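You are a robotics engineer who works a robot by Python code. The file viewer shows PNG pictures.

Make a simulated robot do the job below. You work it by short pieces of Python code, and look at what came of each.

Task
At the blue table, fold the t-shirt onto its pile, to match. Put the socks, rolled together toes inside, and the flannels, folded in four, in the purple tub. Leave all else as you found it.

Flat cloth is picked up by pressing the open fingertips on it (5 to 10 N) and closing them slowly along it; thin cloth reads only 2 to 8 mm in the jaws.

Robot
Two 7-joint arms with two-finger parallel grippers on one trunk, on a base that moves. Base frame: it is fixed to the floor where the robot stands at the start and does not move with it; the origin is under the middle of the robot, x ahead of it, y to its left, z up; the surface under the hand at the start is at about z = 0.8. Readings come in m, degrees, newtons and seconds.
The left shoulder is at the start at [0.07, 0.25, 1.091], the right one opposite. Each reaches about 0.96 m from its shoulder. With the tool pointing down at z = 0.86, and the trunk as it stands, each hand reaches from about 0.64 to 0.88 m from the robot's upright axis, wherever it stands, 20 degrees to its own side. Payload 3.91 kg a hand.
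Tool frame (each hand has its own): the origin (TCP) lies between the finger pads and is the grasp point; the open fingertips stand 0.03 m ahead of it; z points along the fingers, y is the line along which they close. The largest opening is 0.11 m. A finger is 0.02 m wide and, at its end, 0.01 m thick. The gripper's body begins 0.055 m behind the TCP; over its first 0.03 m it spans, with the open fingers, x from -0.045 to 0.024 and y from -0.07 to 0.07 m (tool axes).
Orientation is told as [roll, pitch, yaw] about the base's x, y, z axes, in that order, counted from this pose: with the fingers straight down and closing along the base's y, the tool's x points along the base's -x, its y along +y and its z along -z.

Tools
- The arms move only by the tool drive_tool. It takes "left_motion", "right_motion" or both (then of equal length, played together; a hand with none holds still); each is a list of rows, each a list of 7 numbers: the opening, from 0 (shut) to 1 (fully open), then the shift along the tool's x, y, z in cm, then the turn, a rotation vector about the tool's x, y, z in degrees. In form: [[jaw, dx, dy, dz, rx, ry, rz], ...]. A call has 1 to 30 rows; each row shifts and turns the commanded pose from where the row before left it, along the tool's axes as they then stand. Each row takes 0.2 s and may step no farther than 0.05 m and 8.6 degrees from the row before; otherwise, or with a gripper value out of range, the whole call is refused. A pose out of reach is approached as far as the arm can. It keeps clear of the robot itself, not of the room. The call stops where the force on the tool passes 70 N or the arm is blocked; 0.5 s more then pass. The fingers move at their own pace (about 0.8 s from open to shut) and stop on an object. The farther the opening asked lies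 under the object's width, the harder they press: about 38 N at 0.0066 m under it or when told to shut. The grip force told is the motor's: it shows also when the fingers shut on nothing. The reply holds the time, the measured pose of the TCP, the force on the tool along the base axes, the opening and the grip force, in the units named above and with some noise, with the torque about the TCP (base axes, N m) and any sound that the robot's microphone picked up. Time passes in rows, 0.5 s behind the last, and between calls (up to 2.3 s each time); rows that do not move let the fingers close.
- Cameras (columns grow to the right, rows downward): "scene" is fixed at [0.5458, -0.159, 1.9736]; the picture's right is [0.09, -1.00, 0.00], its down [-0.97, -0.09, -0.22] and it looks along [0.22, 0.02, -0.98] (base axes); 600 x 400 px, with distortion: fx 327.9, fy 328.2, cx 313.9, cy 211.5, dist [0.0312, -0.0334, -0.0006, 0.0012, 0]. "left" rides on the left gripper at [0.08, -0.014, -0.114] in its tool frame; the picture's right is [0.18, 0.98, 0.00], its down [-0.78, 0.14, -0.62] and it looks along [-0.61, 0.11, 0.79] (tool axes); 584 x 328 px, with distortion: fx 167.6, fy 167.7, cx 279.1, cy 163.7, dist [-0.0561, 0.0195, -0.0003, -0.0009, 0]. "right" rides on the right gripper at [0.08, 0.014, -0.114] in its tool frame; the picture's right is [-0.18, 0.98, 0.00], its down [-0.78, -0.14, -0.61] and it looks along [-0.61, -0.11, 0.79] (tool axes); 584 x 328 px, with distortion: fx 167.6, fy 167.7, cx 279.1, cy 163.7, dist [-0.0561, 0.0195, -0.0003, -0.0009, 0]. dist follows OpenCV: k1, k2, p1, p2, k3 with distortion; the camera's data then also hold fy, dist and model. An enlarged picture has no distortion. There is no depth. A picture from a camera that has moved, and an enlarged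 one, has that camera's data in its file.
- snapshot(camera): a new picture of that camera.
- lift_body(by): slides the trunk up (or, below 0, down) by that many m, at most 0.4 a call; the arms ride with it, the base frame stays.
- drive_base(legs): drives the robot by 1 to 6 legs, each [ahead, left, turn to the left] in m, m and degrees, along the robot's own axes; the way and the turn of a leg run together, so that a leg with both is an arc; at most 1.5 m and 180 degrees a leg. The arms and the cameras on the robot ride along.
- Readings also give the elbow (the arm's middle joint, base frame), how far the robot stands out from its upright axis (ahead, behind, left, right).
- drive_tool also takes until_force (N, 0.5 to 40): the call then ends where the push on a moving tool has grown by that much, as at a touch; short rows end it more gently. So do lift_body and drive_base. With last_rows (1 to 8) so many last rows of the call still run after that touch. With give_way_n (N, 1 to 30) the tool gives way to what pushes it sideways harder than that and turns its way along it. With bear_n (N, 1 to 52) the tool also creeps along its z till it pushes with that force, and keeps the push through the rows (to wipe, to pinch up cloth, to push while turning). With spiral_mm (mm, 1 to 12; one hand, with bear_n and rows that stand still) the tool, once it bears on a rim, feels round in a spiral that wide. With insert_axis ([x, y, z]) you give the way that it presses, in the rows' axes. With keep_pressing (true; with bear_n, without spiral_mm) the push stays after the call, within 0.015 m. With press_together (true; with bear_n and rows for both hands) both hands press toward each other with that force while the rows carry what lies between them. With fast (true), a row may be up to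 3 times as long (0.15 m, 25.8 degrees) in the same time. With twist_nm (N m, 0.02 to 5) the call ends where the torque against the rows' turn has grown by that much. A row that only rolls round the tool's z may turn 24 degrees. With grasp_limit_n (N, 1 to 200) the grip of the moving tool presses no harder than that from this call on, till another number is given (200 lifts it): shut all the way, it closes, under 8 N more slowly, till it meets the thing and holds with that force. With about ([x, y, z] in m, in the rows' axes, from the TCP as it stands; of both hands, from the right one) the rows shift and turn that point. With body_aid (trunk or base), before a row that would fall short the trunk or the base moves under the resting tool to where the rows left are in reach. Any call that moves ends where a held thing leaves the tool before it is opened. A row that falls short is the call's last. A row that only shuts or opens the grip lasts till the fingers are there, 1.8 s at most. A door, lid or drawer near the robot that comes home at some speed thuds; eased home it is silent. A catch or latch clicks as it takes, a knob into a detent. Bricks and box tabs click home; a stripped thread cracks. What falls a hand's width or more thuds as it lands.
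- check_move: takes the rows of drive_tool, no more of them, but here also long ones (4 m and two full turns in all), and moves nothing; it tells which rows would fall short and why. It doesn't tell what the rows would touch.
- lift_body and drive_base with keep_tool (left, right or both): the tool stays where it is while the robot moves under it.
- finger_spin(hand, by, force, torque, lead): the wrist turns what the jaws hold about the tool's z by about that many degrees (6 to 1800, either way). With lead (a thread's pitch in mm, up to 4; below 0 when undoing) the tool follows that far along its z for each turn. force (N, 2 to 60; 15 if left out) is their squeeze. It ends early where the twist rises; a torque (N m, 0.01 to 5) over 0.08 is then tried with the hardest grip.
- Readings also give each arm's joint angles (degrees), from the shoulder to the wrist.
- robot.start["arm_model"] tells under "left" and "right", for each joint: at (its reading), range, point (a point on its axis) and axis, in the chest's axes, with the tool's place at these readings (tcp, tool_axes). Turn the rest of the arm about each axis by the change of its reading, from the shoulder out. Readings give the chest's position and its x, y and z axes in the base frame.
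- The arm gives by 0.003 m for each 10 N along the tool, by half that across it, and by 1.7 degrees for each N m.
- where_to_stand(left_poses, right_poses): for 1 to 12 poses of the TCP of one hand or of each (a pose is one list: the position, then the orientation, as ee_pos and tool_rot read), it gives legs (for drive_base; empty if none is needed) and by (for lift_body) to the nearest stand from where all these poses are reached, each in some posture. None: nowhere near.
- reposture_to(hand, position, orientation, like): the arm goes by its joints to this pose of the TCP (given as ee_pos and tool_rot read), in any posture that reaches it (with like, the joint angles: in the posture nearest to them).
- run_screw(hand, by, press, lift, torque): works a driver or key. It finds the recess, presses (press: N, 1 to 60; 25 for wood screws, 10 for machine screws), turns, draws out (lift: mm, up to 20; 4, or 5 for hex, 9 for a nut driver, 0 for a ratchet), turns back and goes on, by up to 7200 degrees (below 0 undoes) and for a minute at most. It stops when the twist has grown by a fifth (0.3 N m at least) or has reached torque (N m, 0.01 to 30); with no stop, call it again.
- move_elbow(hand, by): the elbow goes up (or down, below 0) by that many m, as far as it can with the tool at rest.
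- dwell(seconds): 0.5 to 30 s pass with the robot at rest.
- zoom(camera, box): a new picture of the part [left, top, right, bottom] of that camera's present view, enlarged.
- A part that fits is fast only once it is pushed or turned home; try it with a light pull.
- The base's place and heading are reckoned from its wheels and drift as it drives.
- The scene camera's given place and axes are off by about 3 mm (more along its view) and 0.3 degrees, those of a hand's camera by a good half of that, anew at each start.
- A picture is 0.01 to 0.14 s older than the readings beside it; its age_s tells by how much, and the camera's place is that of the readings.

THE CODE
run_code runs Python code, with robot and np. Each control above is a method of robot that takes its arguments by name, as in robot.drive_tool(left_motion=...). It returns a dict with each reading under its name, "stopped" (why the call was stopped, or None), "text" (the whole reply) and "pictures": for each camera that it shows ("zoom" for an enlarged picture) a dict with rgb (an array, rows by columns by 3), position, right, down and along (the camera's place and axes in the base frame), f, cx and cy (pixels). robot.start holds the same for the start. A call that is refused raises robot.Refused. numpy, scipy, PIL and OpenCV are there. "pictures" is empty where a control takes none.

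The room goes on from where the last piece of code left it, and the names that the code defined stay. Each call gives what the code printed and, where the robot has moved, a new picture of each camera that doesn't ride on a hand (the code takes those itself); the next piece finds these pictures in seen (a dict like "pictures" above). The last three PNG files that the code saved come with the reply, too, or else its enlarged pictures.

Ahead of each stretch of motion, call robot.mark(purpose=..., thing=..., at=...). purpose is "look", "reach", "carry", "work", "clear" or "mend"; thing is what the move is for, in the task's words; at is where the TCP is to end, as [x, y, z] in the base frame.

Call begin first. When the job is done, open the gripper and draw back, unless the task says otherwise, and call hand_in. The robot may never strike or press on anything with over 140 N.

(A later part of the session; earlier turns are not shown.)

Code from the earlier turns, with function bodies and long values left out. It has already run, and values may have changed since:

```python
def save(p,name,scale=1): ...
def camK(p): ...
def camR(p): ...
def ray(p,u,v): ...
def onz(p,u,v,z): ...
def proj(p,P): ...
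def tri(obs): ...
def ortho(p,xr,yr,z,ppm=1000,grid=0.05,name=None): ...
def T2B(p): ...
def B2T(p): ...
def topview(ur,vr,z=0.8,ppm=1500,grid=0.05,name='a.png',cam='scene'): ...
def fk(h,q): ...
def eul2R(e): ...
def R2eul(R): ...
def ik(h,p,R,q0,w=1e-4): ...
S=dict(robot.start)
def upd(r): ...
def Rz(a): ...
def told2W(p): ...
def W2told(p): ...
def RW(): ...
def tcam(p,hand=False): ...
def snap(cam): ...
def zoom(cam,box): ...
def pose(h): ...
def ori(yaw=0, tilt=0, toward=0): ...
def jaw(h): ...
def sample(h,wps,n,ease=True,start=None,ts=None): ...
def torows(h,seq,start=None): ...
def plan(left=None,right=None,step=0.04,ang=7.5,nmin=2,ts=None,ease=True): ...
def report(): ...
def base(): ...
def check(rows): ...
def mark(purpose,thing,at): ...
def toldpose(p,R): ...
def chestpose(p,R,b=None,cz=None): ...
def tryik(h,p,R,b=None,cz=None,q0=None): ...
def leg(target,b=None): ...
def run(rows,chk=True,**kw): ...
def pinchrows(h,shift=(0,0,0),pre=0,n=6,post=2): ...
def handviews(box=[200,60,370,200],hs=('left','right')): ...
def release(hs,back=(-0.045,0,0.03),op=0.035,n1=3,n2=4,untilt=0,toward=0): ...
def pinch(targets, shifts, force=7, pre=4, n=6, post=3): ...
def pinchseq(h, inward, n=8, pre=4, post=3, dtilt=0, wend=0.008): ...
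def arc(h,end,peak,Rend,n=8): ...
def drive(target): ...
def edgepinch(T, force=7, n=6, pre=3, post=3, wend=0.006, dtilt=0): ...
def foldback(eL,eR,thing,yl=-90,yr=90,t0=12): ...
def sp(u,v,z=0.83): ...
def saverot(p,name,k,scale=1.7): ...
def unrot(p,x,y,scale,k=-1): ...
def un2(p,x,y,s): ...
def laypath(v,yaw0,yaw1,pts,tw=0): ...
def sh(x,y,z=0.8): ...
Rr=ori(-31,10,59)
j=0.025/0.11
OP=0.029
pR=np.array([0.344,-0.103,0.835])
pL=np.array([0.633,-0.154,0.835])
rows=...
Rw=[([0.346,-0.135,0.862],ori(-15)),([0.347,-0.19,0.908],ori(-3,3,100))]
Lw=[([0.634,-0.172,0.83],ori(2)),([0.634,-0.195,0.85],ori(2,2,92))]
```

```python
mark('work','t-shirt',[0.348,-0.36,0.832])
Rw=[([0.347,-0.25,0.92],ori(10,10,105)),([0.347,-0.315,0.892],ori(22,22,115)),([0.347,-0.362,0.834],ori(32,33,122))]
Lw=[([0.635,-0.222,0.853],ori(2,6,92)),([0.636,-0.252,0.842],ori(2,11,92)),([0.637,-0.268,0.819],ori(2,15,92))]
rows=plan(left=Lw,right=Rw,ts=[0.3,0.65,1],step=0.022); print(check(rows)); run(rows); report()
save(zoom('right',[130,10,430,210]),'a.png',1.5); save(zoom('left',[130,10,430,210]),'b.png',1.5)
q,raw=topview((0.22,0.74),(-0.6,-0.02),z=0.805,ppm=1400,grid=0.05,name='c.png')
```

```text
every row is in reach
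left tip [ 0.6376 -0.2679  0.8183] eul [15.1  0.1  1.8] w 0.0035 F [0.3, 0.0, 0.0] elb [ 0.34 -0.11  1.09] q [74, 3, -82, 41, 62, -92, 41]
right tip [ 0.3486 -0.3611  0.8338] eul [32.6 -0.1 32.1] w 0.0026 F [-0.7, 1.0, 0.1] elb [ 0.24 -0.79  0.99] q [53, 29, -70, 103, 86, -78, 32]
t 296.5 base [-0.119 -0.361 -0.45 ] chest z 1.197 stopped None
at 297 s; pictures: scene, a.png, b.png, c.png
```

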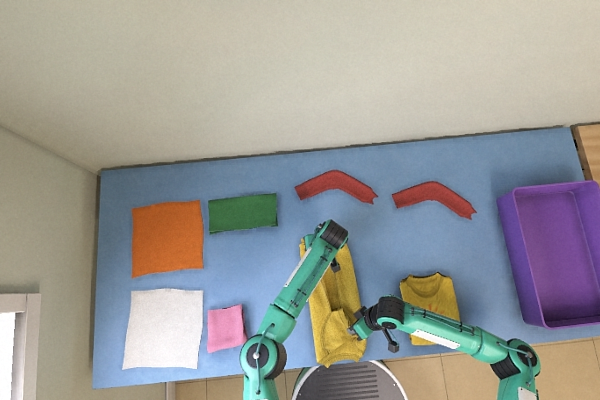

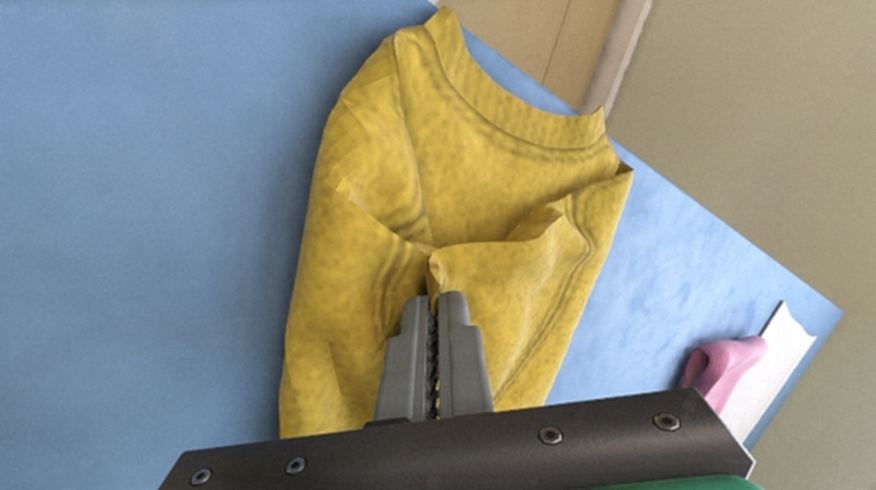

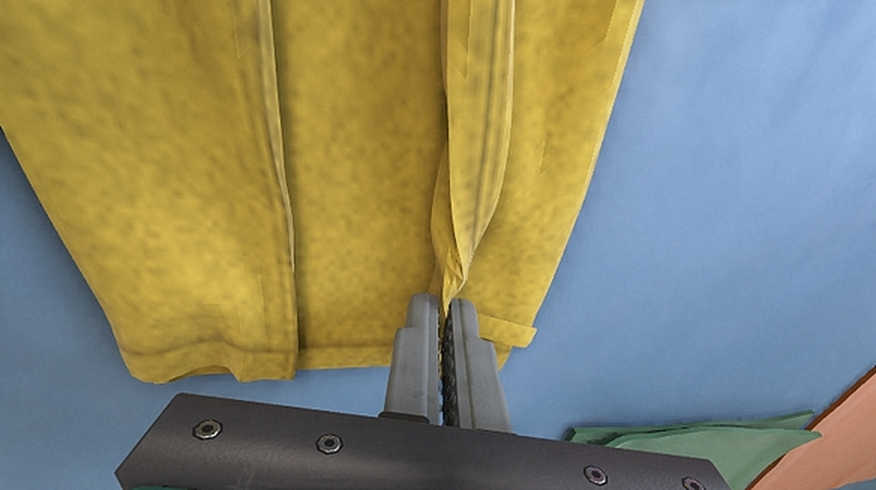

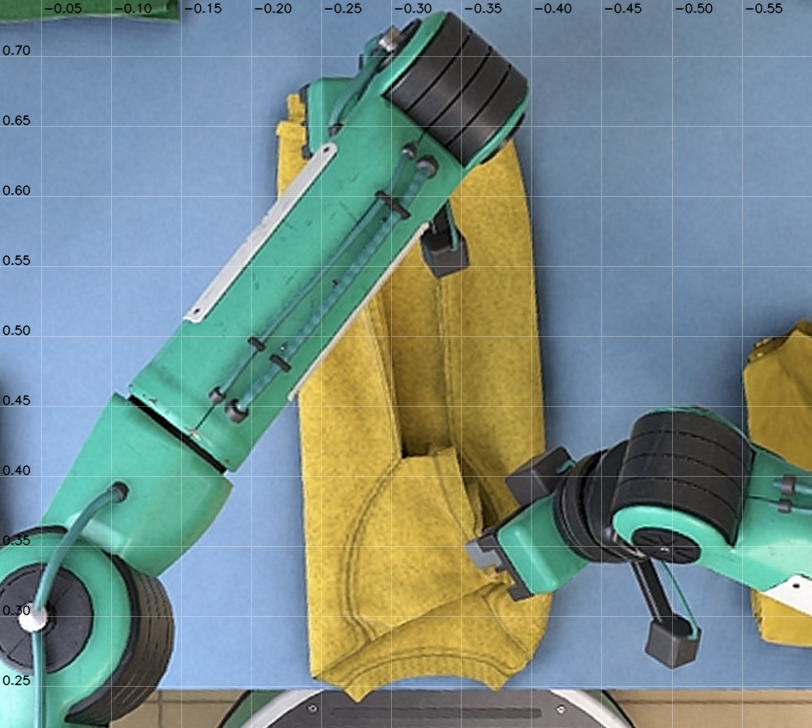

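```python
j=0.022/0.11
mark('clear','t-shirt',[0.34,-0.385,0.88])
Lw=[([0.637,-0.271,0.820],ori(2,15,92),j),([0.637,-0.296,0.823],ori(2,9,92)),([0.64,-0.29,0.865],ori(-6,2,92))]
Rw=[([0.349,-0.363,0.835],ori(32,33,122),j),([0.360,-0.381,0.842],ori(32,29,122)),([0.375,-0.405,0.885],ori(40,20,122))]
rows=plan(left=Lw,right=Rw,ts=[0.3,0.62,1],nmin=9,ease=False); print(check(rows)); run(rows)
OP=0.03
pL=np.array([0.655,-0.228,0.86]); pR=np.array([0.663,-0.378,0.86])
mark('reach','t-shirt',pR)
rows=plan(left=[([0.65,-0.225,0.885],ori(-55,8,-70)),(pL,ori(-86,12,-70),OP/0.11)],right=[([0.56,-0.41,0.90],ori(75,14,100)),(pR,ori(94,12,70),OP/0.11)],ts=[0.6,1],step=0.035)
print(len(rows['left']),check(rows)); run(rows); report()
ortho(snap('right'),(0.56,0.72),(-0.46,-0.26),0.804,3500,0.02,'b.png'); ortho(snap('left'),(0.56,0.72),(-0.34,-0.14),0.804,3500,0.02,'a.png');
q,raw=topview((0.22,0.74),(-0.6,-0.02),z=0.807,ppm=1400,grid=0.05,name='c.png')
```

```text
every row is in reach
15 every row is in reach
left tip [ 0.6548 -0.2275  0.8599] eul [  3.3 -11.2 -86.4] w 0.0284 F [-0.4, -0.2, 0.2] elb [0.32 0.01 1.09] q [73, 20, -75, 57, 79, -79, -52]
right tip [ 0.6626 -0.3779  0.8592] eul [ -4.9 -10.7  94.6] w 0.029 F [-0.6, 0.6, -0.2] elb [ 0.34 -0.63  1.1 ] q [74, 5, -75, 45, 76, -78, -58]
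t 303.1 base [-0.119 -0.361 -0.45 ] chest z 1.1975 stopped None
at 303 s; pictures: scene, b.png, a.png, c.png
```

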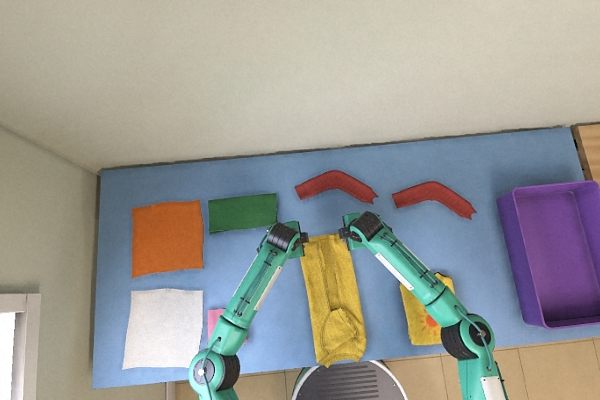

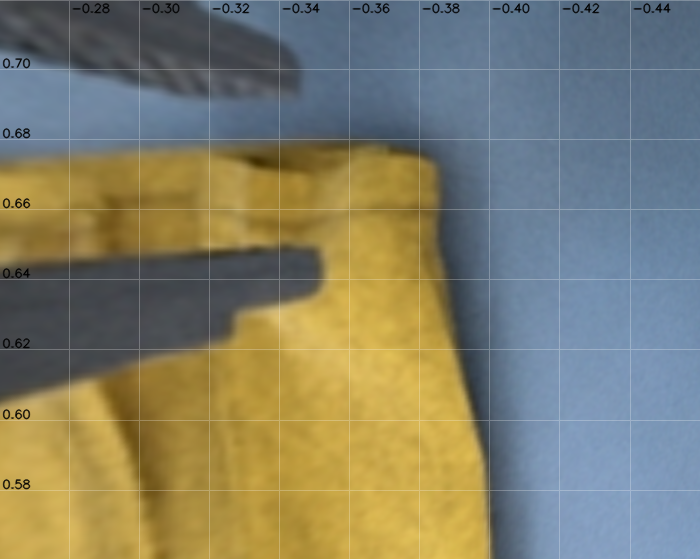

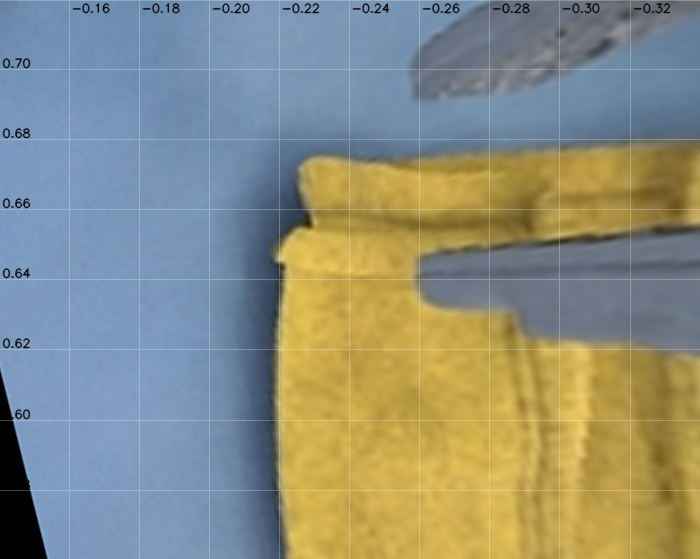

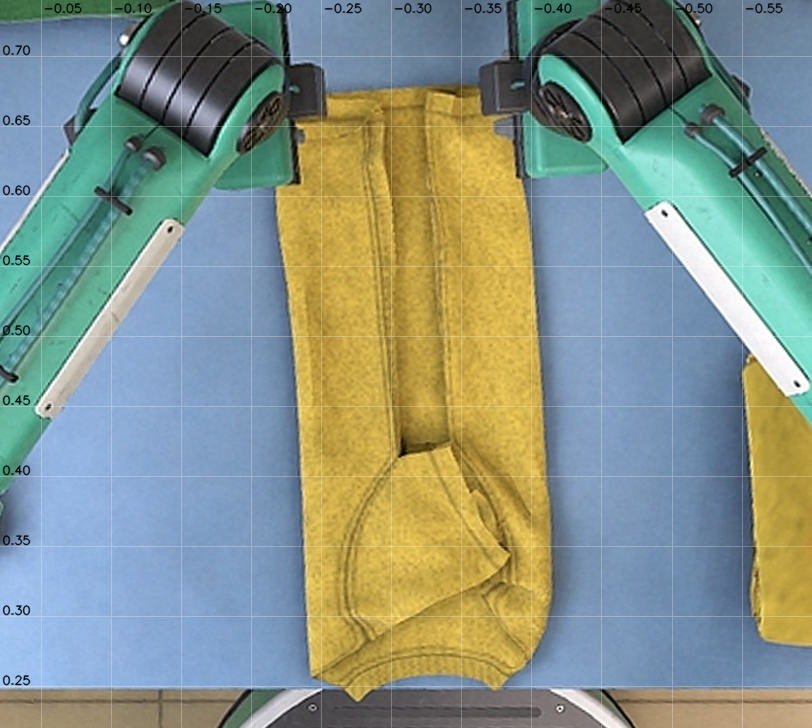

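```python
mark('work','t-shirt',[0.65,-0.369,0.80])
run(plan(left=[([0.654,-0.239,0.818],ori(-86,10,-86),0.046/0.11)],right=[([0.6635,-0.368,0.818],ori(94,10,94),0.038/0.11)],step=0.015))
edgepinch({'left':([0.654,-0.239,0.807],184),'right':([0.6635,-0.368,0.807],184)},force=7,wend=0.006,n=7)
report(); print(S['left_finger_force'],S['right_finger_force'])
run(plan(left=[([0.63,-0.24,0.84],ori(-86,9,-80)),([0.615,-0.241,0.88],ori(-86,9,-70))],right=[([0.642,-0.369,0.84],ori(94,9,88)),([0.627,-0.37,0.88],ori(94,9,78))],step=0.022)); report()
save(zoom('right',[130,10,430,210]),'b.png',1.5); save(zoom('left',[130,10,430,210]),'a.png',1.5)
q,raw=topview((0.22,0.74),(-0.6,-0.02),z=0.807,ppm=1400,grid=0.05,name='c.png')
```

```text
left tip [ 0.6354 -0.2422  0.804 ] eul [  0.2 -10.1 -86. ] w 0.0061 F [0.9, 0.4, 7.0] elb [ 0.32 -0.01  1.06] q [69, 18, -75, 54, 77, -78, -52]
right tip [ 0.6478 -0.3682  0.8046] eul [ -0.3 -10.3  94.1] w 0.0049 F [1.2, 0.7, 7.2] elb [ 0.33 -0.6   1.07] q [71, 1, -74, 36, 75, -78, -62]
t 313.5 base [-0.119 -0.361 -0.45 ] chest z 1.1972 stopped None
8.7 7.2
left tip [ 0.6139 -0.2404  0.8753] eul [  2.3  -8.9 -86.2] w 0.0058 F [-0.4, -0.8, -0.1] elb [0.31 0.03 1.09] q [72, 23, -74, 68, 76, -84, -44]
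right tip [ 0.6275 -0.3701  0.8766] eul [-2.1 -8.7 94. ] w 0.0043 F [-0.1, 0.8, -0.3] elb [ 0.33 -0.64  1.09] q [74, 8, -73, 54, 74, -85, -51]
t 315.8 base [-0.119 -0.361 -0.45 ] chest z 1.1975 stopped None
at 316 s; pictures: scene, b.png, a.png, c.png
```

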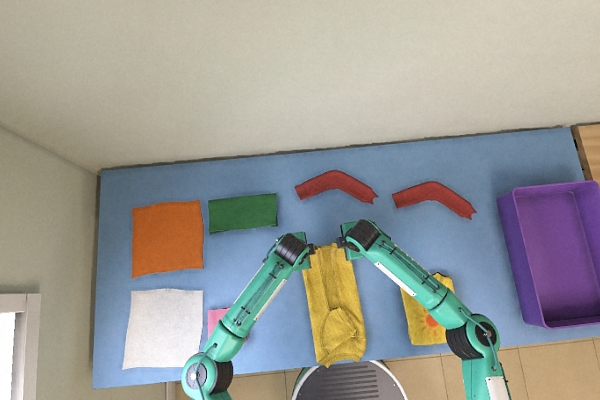

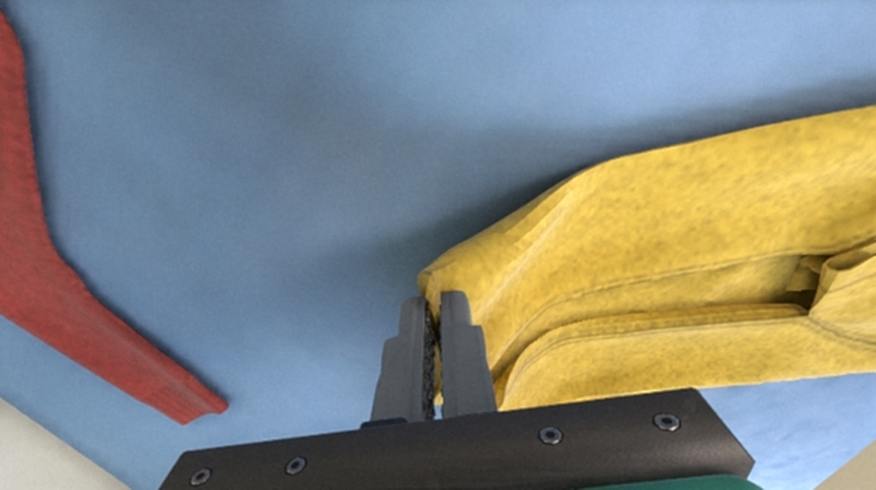

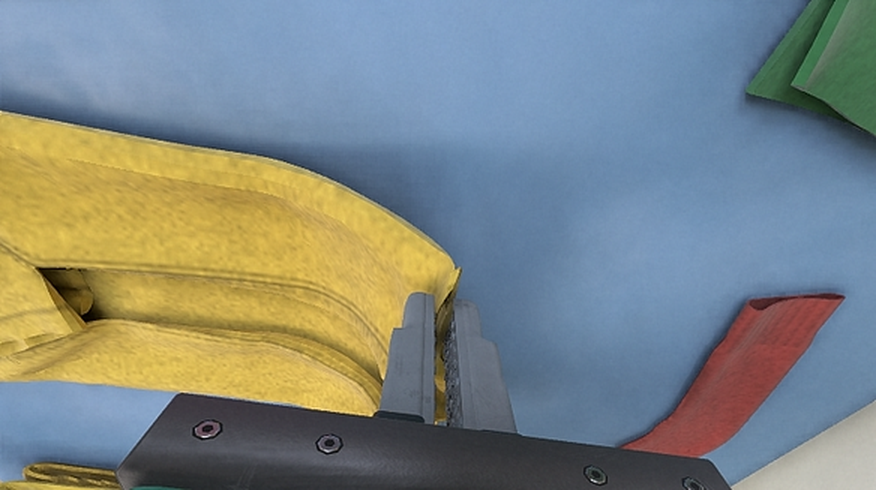

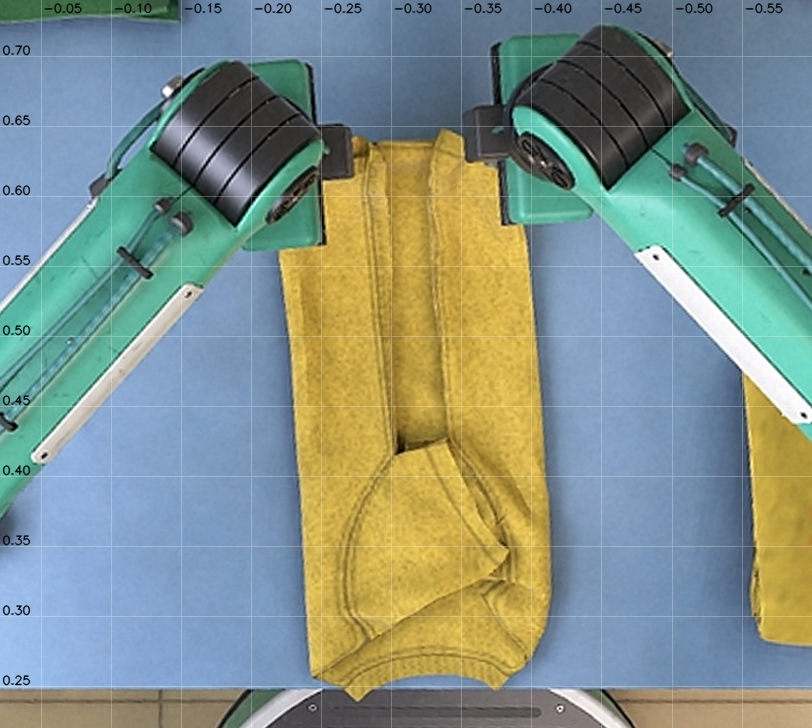

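```python
mark('work','t-shirt',[0.617,-0.372,0.965])
run(plan(left=[([0.607,-0.243,0.965],ori(-87,9,-60))],right=[([0.617,-0.373,0.965],ori(93,9,65))],step=0.02)); report()
q,raw=topview((0.22,0.66),(-0.8,-0.12),z=0.806,ppm=1400,grid=0.05,name='c.png')
save(zoom('right',[200,10,500,210]),'b.png',1.5)
```

```text
left tip [ 0.6073 -0.2436  0.9657] eul [  3.9  -7.8 -87.4] w 0.0058 F [-0.4, -0.5, -0.4] elb [0.32 0.04 1.13] q [79, 24, -72, 73, 78, -91, -41]
right tip [ 0.6167 -0.3727  0.965 ] eul [-4.2 -8.  93.4] w 0.0043 F [-0.4, 0.6, -0.7] elb [ 0.34 -0.67  1.13] q [79, 11, -71, 63, 75, -91, -44]
t 317.6 base [-0.119 -0.361 -0.45 ] chest z 1.1975 stopped None
at 318 s; pictures: scene, c.png, b.png
```

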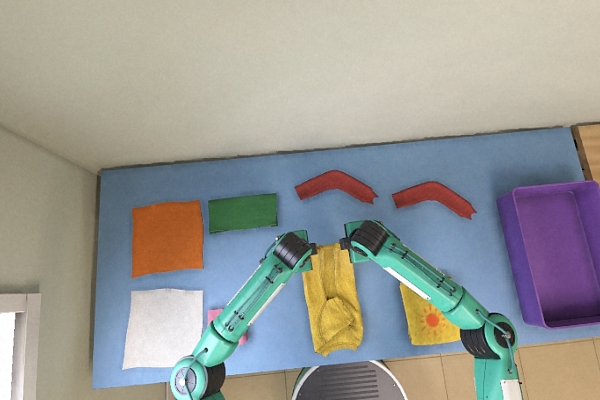

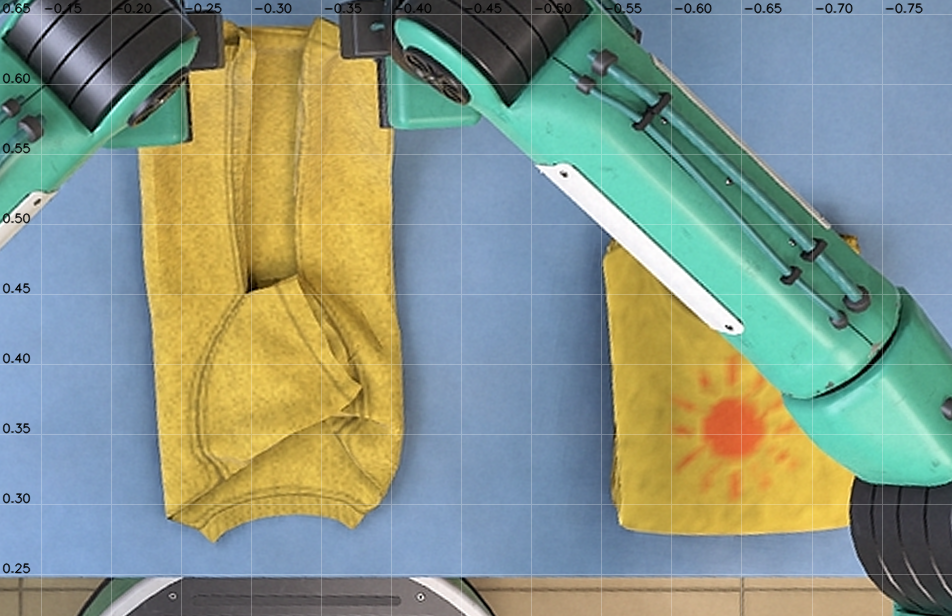

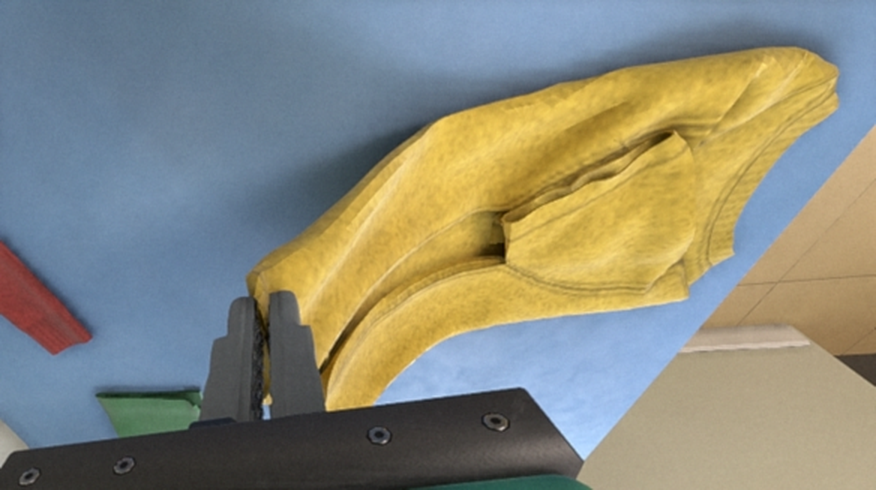

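```python
def lean(yaw,fwd,side):
    # fingers point 'fwd' degrees away from the robot and 'side' degrees to the left
    return ori(yaw,np.hypot(fwd,side),np.degrees(np.arctan2(side,fwd)))
mark('work','t-shirt',[0.335,-0.387,0.84])
P=[(0.51,0.968,10),(0.425,0.945,19),(0.367,0.895,27),(0.333,0.84,33)]
Lw=[([u-0.002-0.005*(u-0.333)/0.18,-0.26+(u-0.333)*0.06,z],lean(-87,t,-9)) for u,z,t in P]
Rw=[([u+0.002+0.003*(u-0.333)/0.18,-0.388+(u-0.333)*0.06,z],lean(93,t,9)) for u,z,t in P]
rows=plan(left=Lw,right=Rw,step=0.028); print(len(rows['left']),check(rows)); run(rows); report()
q,raw=topview((0.22,0.56),(-0.8,-0.12),z=0.815,ppm=1400,grid=0.05,name='c.png')
save(zoom('right',[150,10,430,200]),'b.png',1.5); save(zoom('left',[150,10,430,200]),'a.png',1.5)
```

```text
17 every row is in reach
left tip [ 0.3315 -0.2603  0.8379] eul [ 33.  -10.2 -89.9] w 0.0055 F [-0.6, -0.5, 0.8] elb [0.21 0.14 1.02] q [55, 42, -89, 135, 22, -84, 6]
right tip [ 0.3361 -0.3876  0.8394] eul [-33.4  -7.   95. ] w 0.0041 F [-0.7, 0.7, -0.3] elb [ 0.26 -0.79  1.01] q [59, 29, -93, 129, 24, -89, 6]
t 322.1 base [-0.119 -0.361 -0.45 ] chest z 1.1982 stopped None
at 322 s; pictures: scene, c.png, b.png, a.png
```

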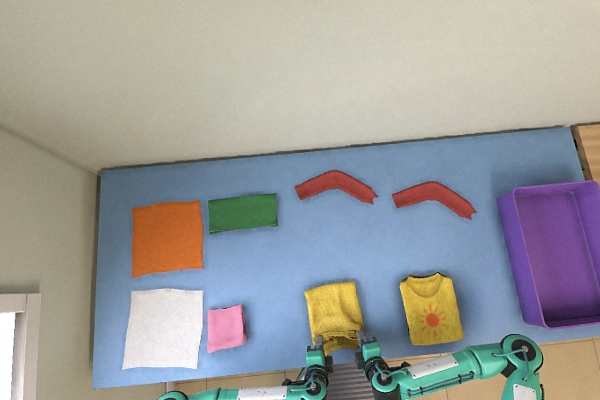

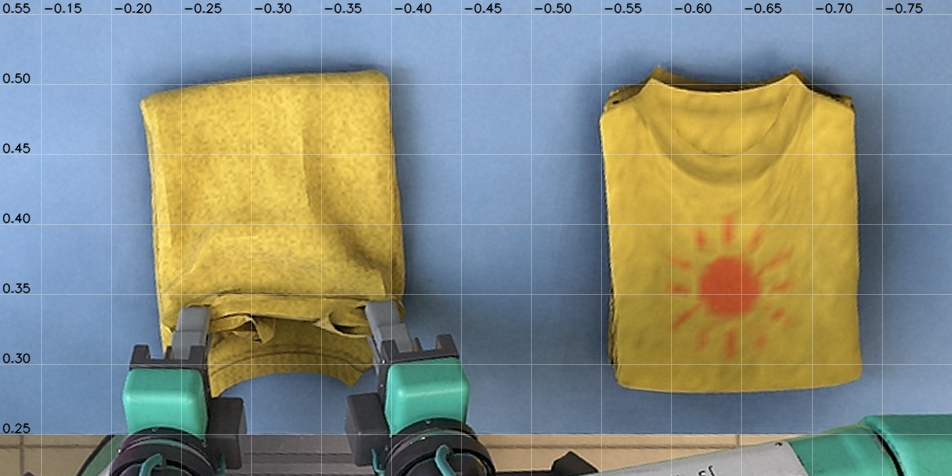

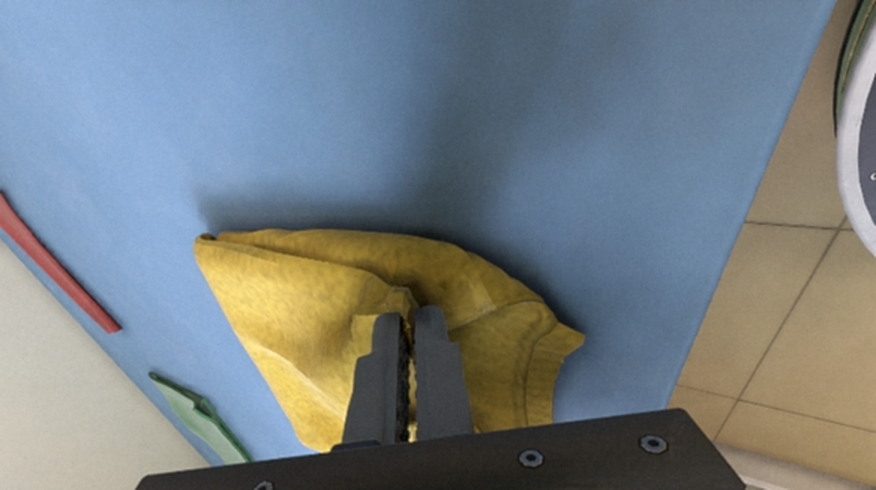

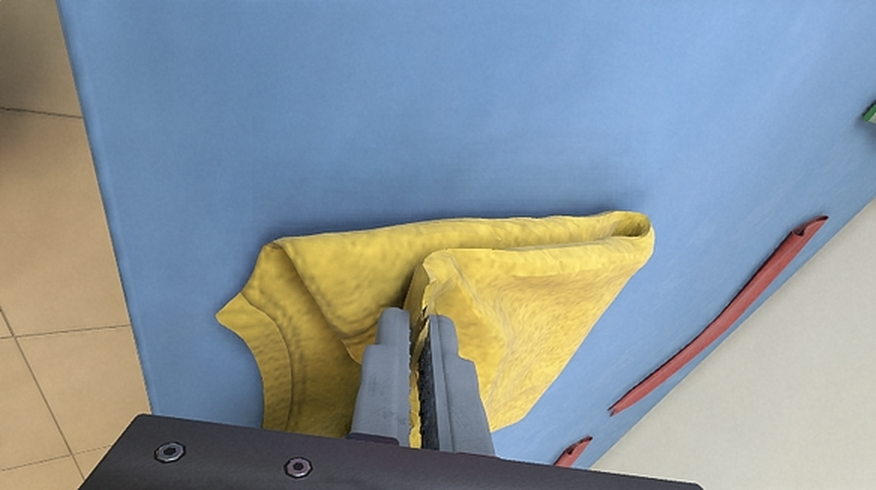

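```python
j=0.026/0.11
mark('clear','t-shirt',[0.285,-0.39,0.87])
def w(v,yaw,sd): return [([0.333,v,0.842],lean(yaw,32,sd),j),([0.308,v-0.002,0.842],lean(yaw,22,sd)),([0.288,v-0.003,0.847],lean(yaw,13,sd)),([0.285,v-0.003,0.875],lean(yaw,8,sd))]
rows=plan(left=w(-0.26,-87,-9),right=w(-0.388,93,9),ts=[0.27,0.52,0.77,1],nmin=11,ease=False); print(check(rows)); run(rows); report()
q,raw=topview((0.22,0.56),(-0.5,-0.14),z=0.815,ppm=2400,grid=0.02,name='c.png')
zr=zoom('right',[150,10,430,200]); zl=zoom('left',[150,10,430,200]); save(zr,'b.png',1.7); save(zl,'a.png',1.7)
```

```text
every row is in reach
left tip [ 0.2858 -0.263   0.876 ] eul [  8.   -9.3 -87.6] w 0.0255 F [-0.8, -0.2, 0.0] elb [0.23 0.14 1.05] q [62, 41, -81, 134, 60, -88, 2]
right tip [ 0.2848 -0.3908  0.8748] eul [-9.  -8.5 93.4] w 0.0261 F [-0.4, 0.8, -0.3] elb [ 0.27 -0.79  1.03] q [62, 29, -81, 129, 58, -93, 2]
t 324.9 base [-0.119 -0.361 -0.45 ] chest z 1.1974 stopped None
at 325 s; pictures: scene, c.png, b.png, a.png
```

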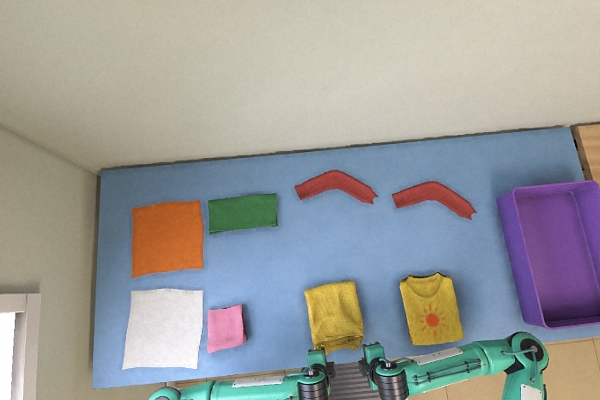

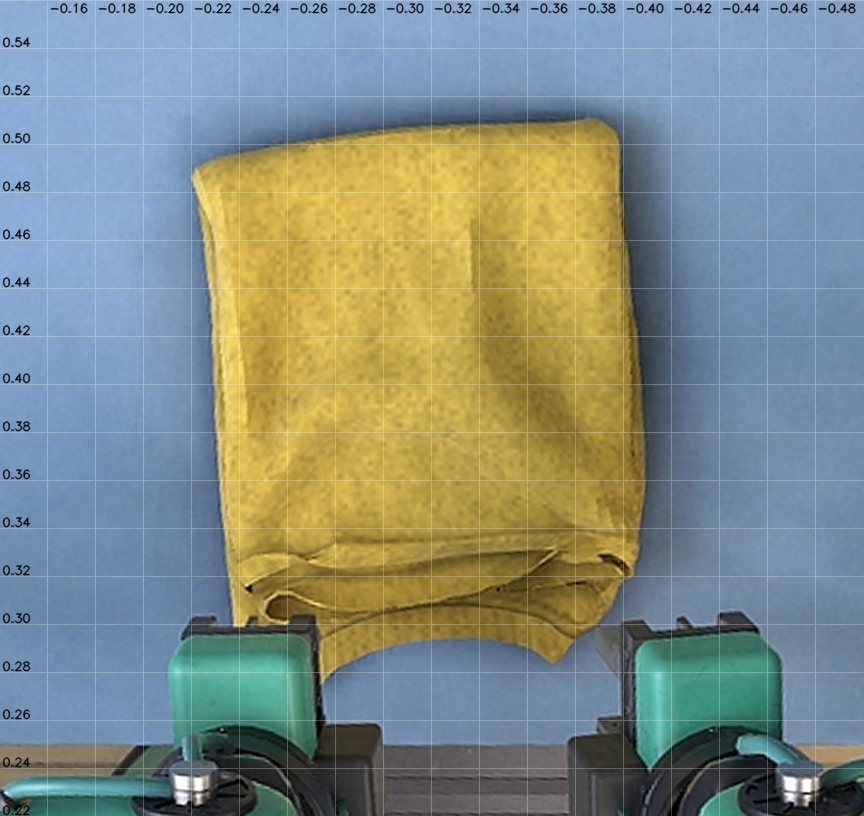

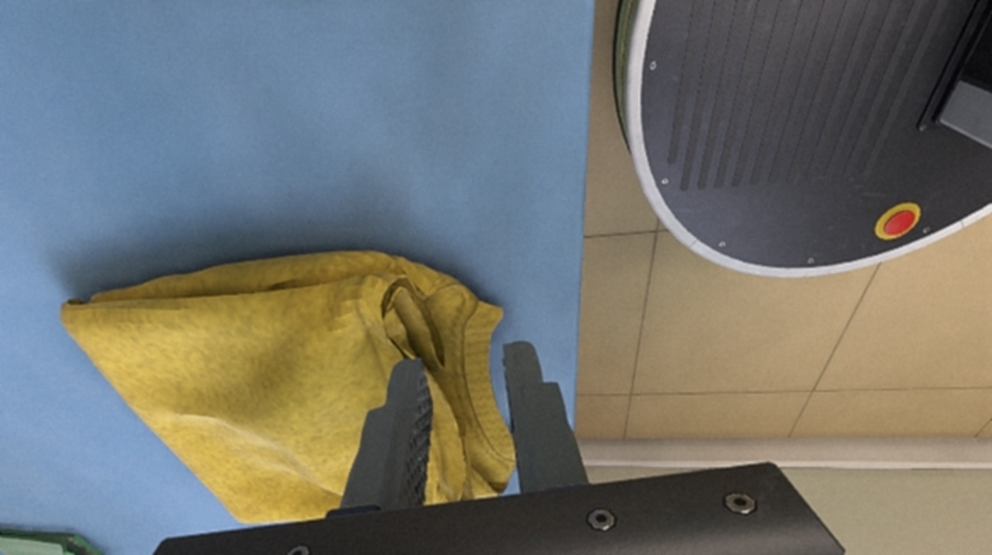

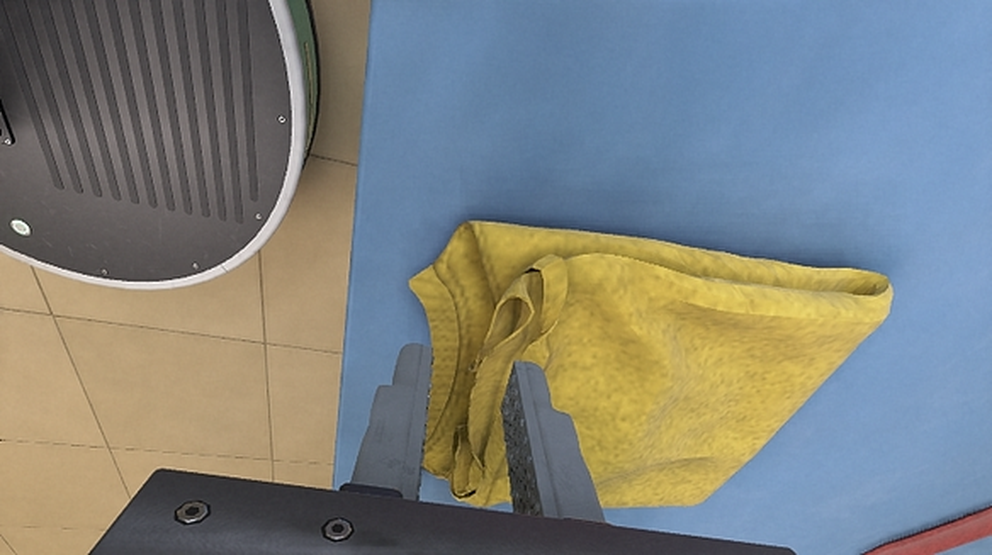

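```python
qp,_=topview((0.24,0.54),(-0.78,-0.5),z=0.825,ppm=2600,grid=0.02,name='c.png')
OP=0.041
pL=np.array([0.337,-0.2515,0.85]); pR=np.array([0.346,-0.3915,0.85])
mark('reach','t-shirt',pR)
rows=plan(left=[([0.315,-0.235,0.89],ori(-140,16,-70)),(pL,ori(-176.5,17,-86.5),OP/0.11)],right=[([0.32,-0.41,0.89],ori(145,16,75)),(pR,ori(183.5,17,93.5),OP/0.11)],ts=[0.58,1],step=0.03)
print(len(rows['left']),check(rows)); run(rows); report()
zl=zoom('left',[170,10,410,180]); zr=zoom('right',[170,10,410,180]); save(zl,'a.png',1.7); save(zr,'b.png',1.7)
```

```text
16 every row is in reach
left tip [ 0.3366 -0.2515  0.849 ] eul [ 1.720e+01 -1.000e-01 -1.768e+02] w 0.0412 F [-0.7, -0.3, -0.1] elb [0.22 0.17 1.09] q [67, 47, -87, 122, 73, -70, -102]
right tip [ 0.3459 -0.3909  0.8497] eul [ -16.7   -0.2 -176.3] w 0.0412 F [-0.9, 0.7, -0.1] elb [ 0.27 -0.82  1.08] q [69, 34, -88, 115, 74, -73, -103]
t 328.5 base [-0.119 -0.361 -0.45 ] chest z 1.1982 stopped None
at 328 s; pictures: scene, c.png, a.png, b.png
```

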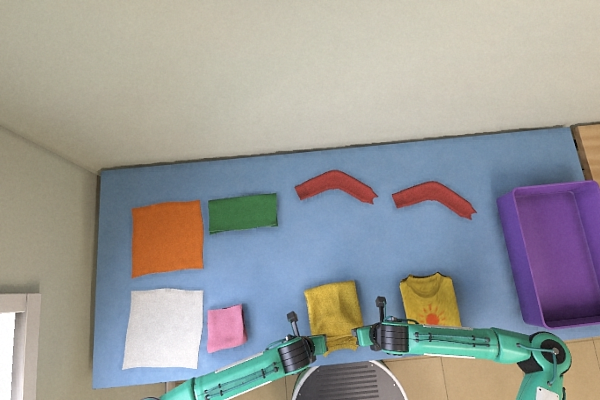

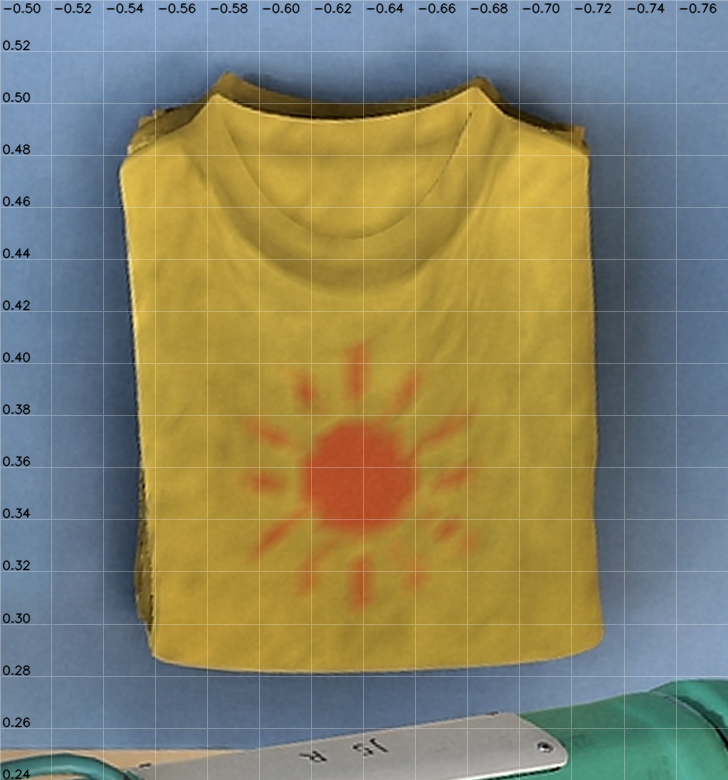

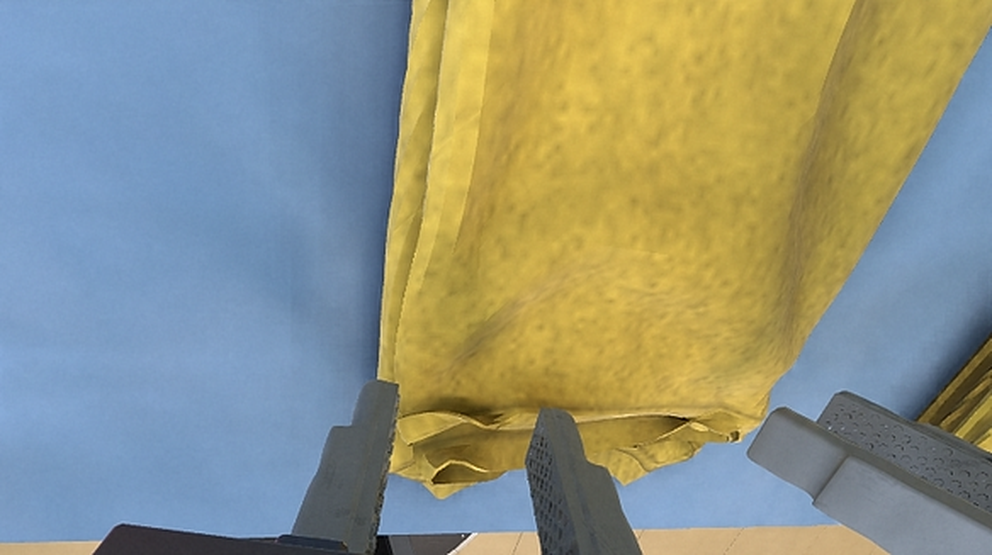

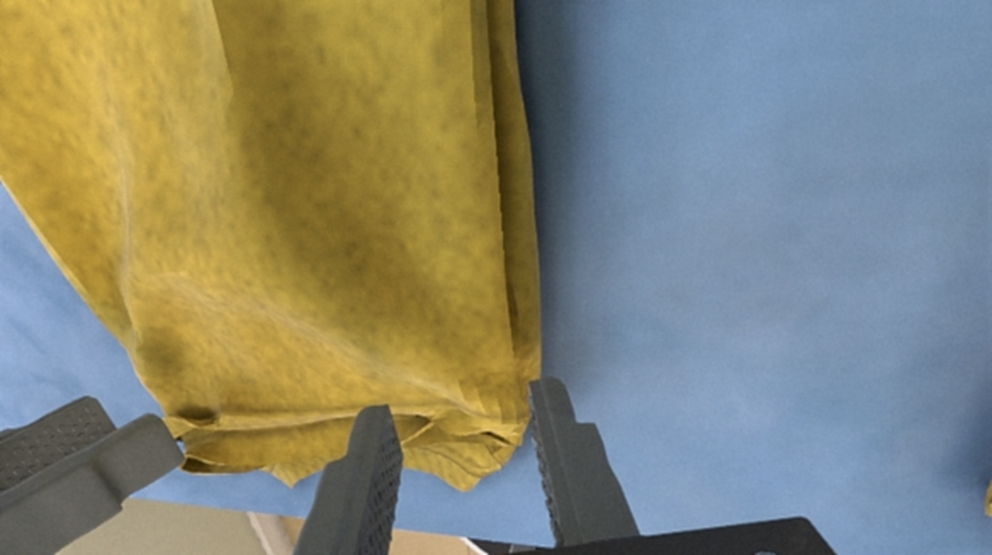

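```python
report()
q,raw=topview((0.22,0.62),(-0.80,-0.15),z=0.815,ppm=1500,grid=0.05,name='top.png')
pl=snap('left');pr=snap('right')
save(pl,'l.png',2);save(pr,'r.png',2)
```

```text
left tip [ 0.3366 -0.2515  0.849 ] eul [ 1.720e+01 -1.000e-01 -1.768e+02] w 0.0412 F [-0.7, -0.3, -0.1] elb [0.22 0.17 1.09] q [67, 47, -87, 122, 73, -70, -102]
right tip [ 0.3459 -0.3909  0.8497] eul [ -16.7   -0.2 -176.3] w 0.0412 F [-0.9, 0.7, -0.1] elb [ 0.27 -0.82  1.08] q [69, 34, -88, 115, 74, -73, -103]
t 328.5 base [-0.119 -0.361 -0.45 ] chest z 1.1982 stopped None
at 328 s; pictures: top.png, l.png, r.png
```

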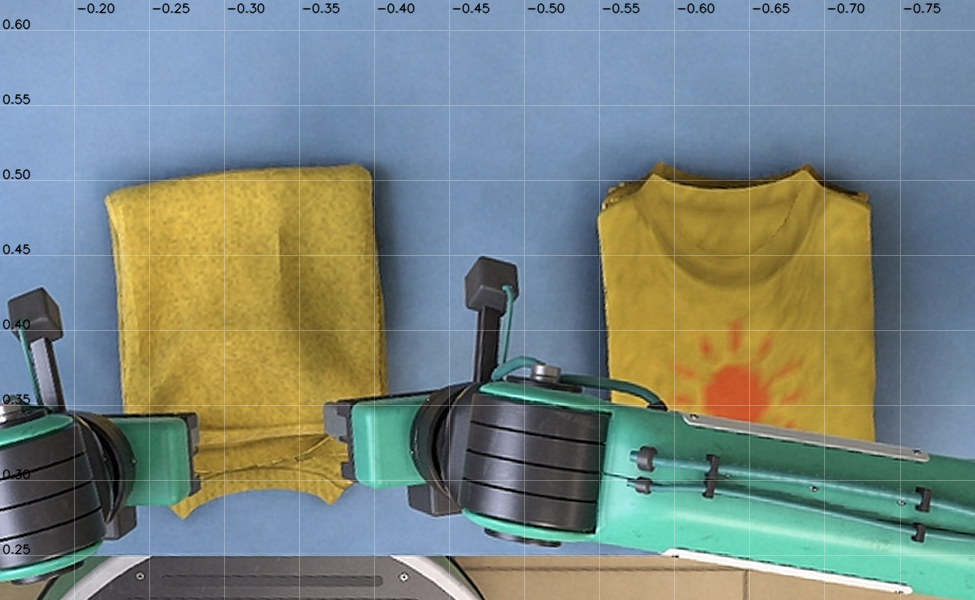

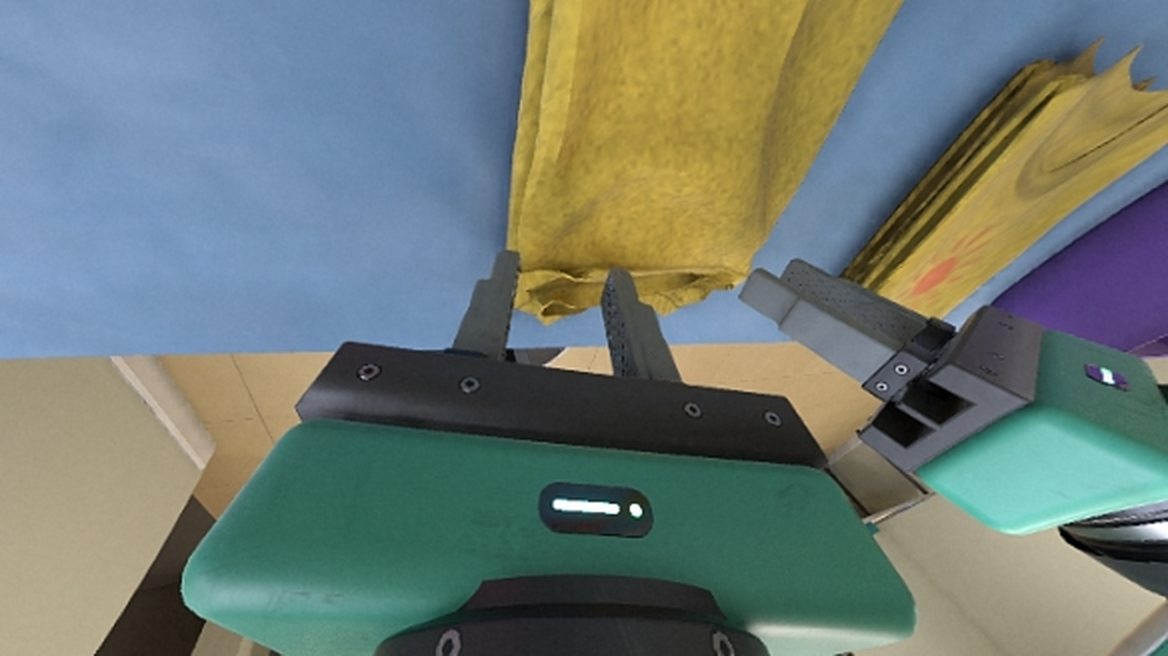

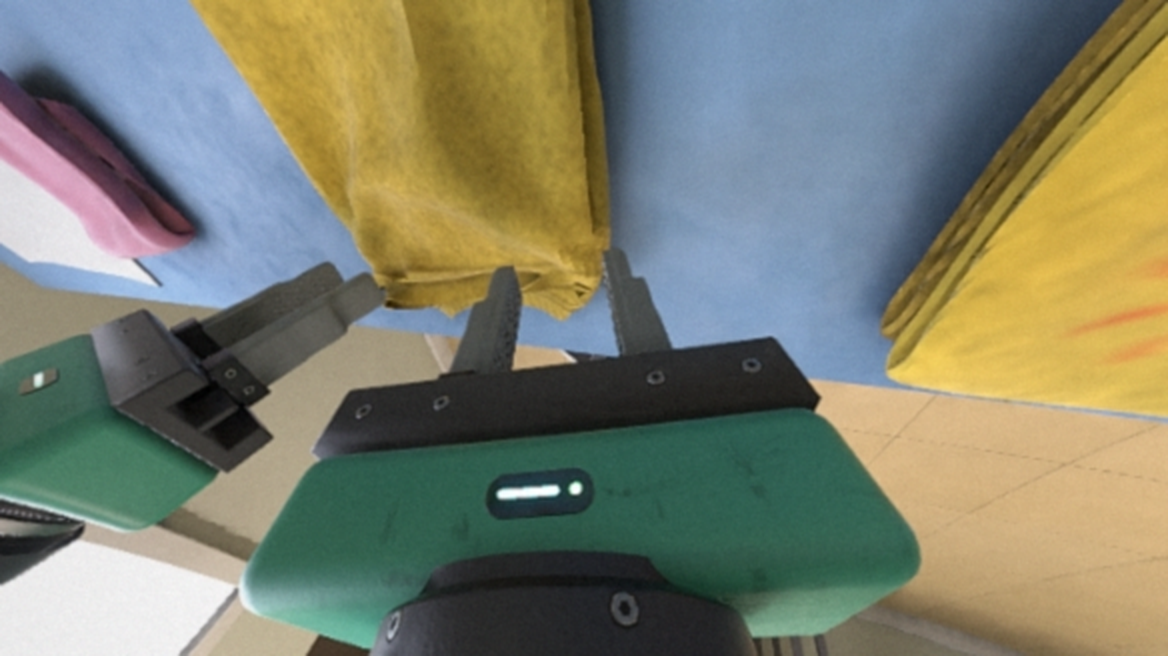

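```python
import inspect
o=ortho(pl,(0.25,0.50),(-0.44,-0.18),0.806,2500,0.02,'ol.png')
o=ortho(pr,(0.25,0.50),(-0.46,-0.20),0.806,2500,0.02,'or.png')
```

```text
at 328 s; pictures: ol.png, or.png
```

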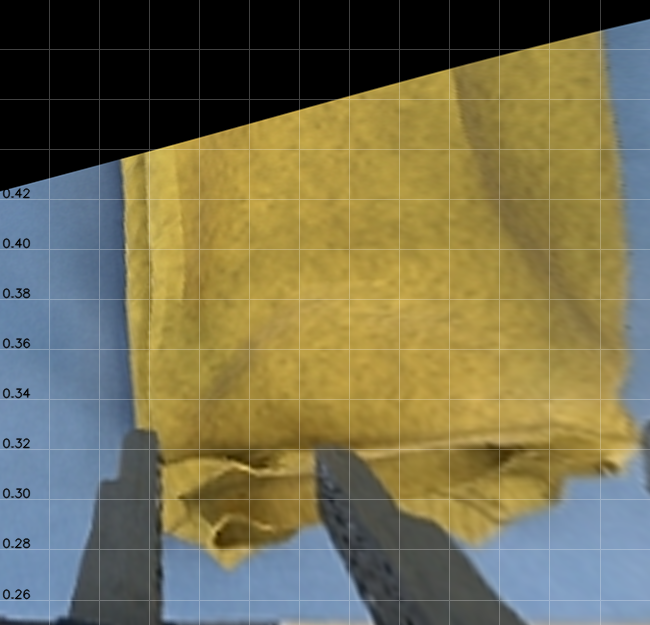

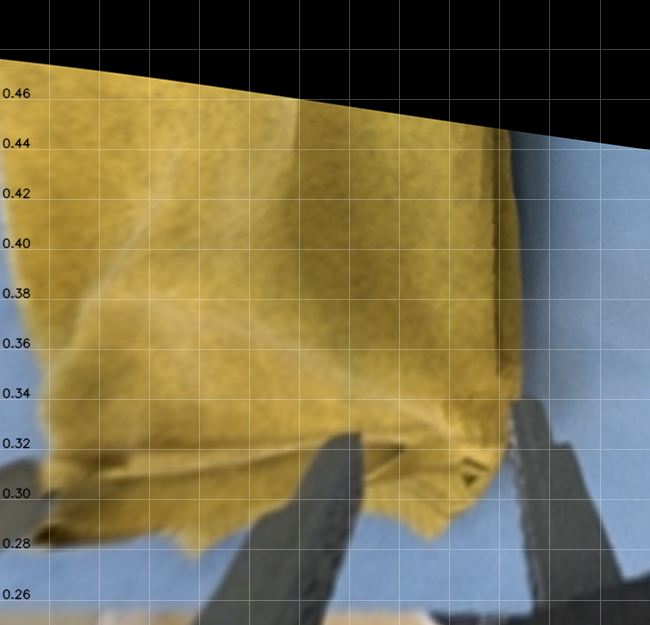

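```python
mark('reach','t-shirt',[0.34,-0.25,0.805])
r=edgepinch({'left':(np.array([0.339,-0.2490,0.811]),-86.5),'right':(np.array([0.349,-0.3935,0.811]),93.5)},force=7,n=8,pre=4,post=3,wend=0.01,dtilt=10)
report()
pl=snap('left');pr=snap('right')
handviews([190,40,380,200])
q,raw=topview((0.22,0.62),(-0.60,-0.10),z=0.815,ppm=1500,grid=0.05,name='top.png')
```

```text
left tip [ 0.3395 -0.2676  0.8074] eul [  27.4   -0.3 -176.8] w 0.0081 F [-1.7, 1.6, 6.5] elb [0.2  0.17 1.06] q [60, 48, -86, 118, 72, -57, -109]
right tip [ 0.3476 -0.3749  0.8075] eul [-2.690e+01  1.000e-01 -1.763e+02] w 0.0078 F [0.2, -0.5, 6.2] elb [ 0.25 -0.83  1.04] q [62, 36, -87, 112, 72, -60, -110]
t 333.4 base [-0.119 -0.361 -0.45 ] chest z 1.1981 stopped None
at 335 s; pictures: scene, a.png, b.png, top.png
```

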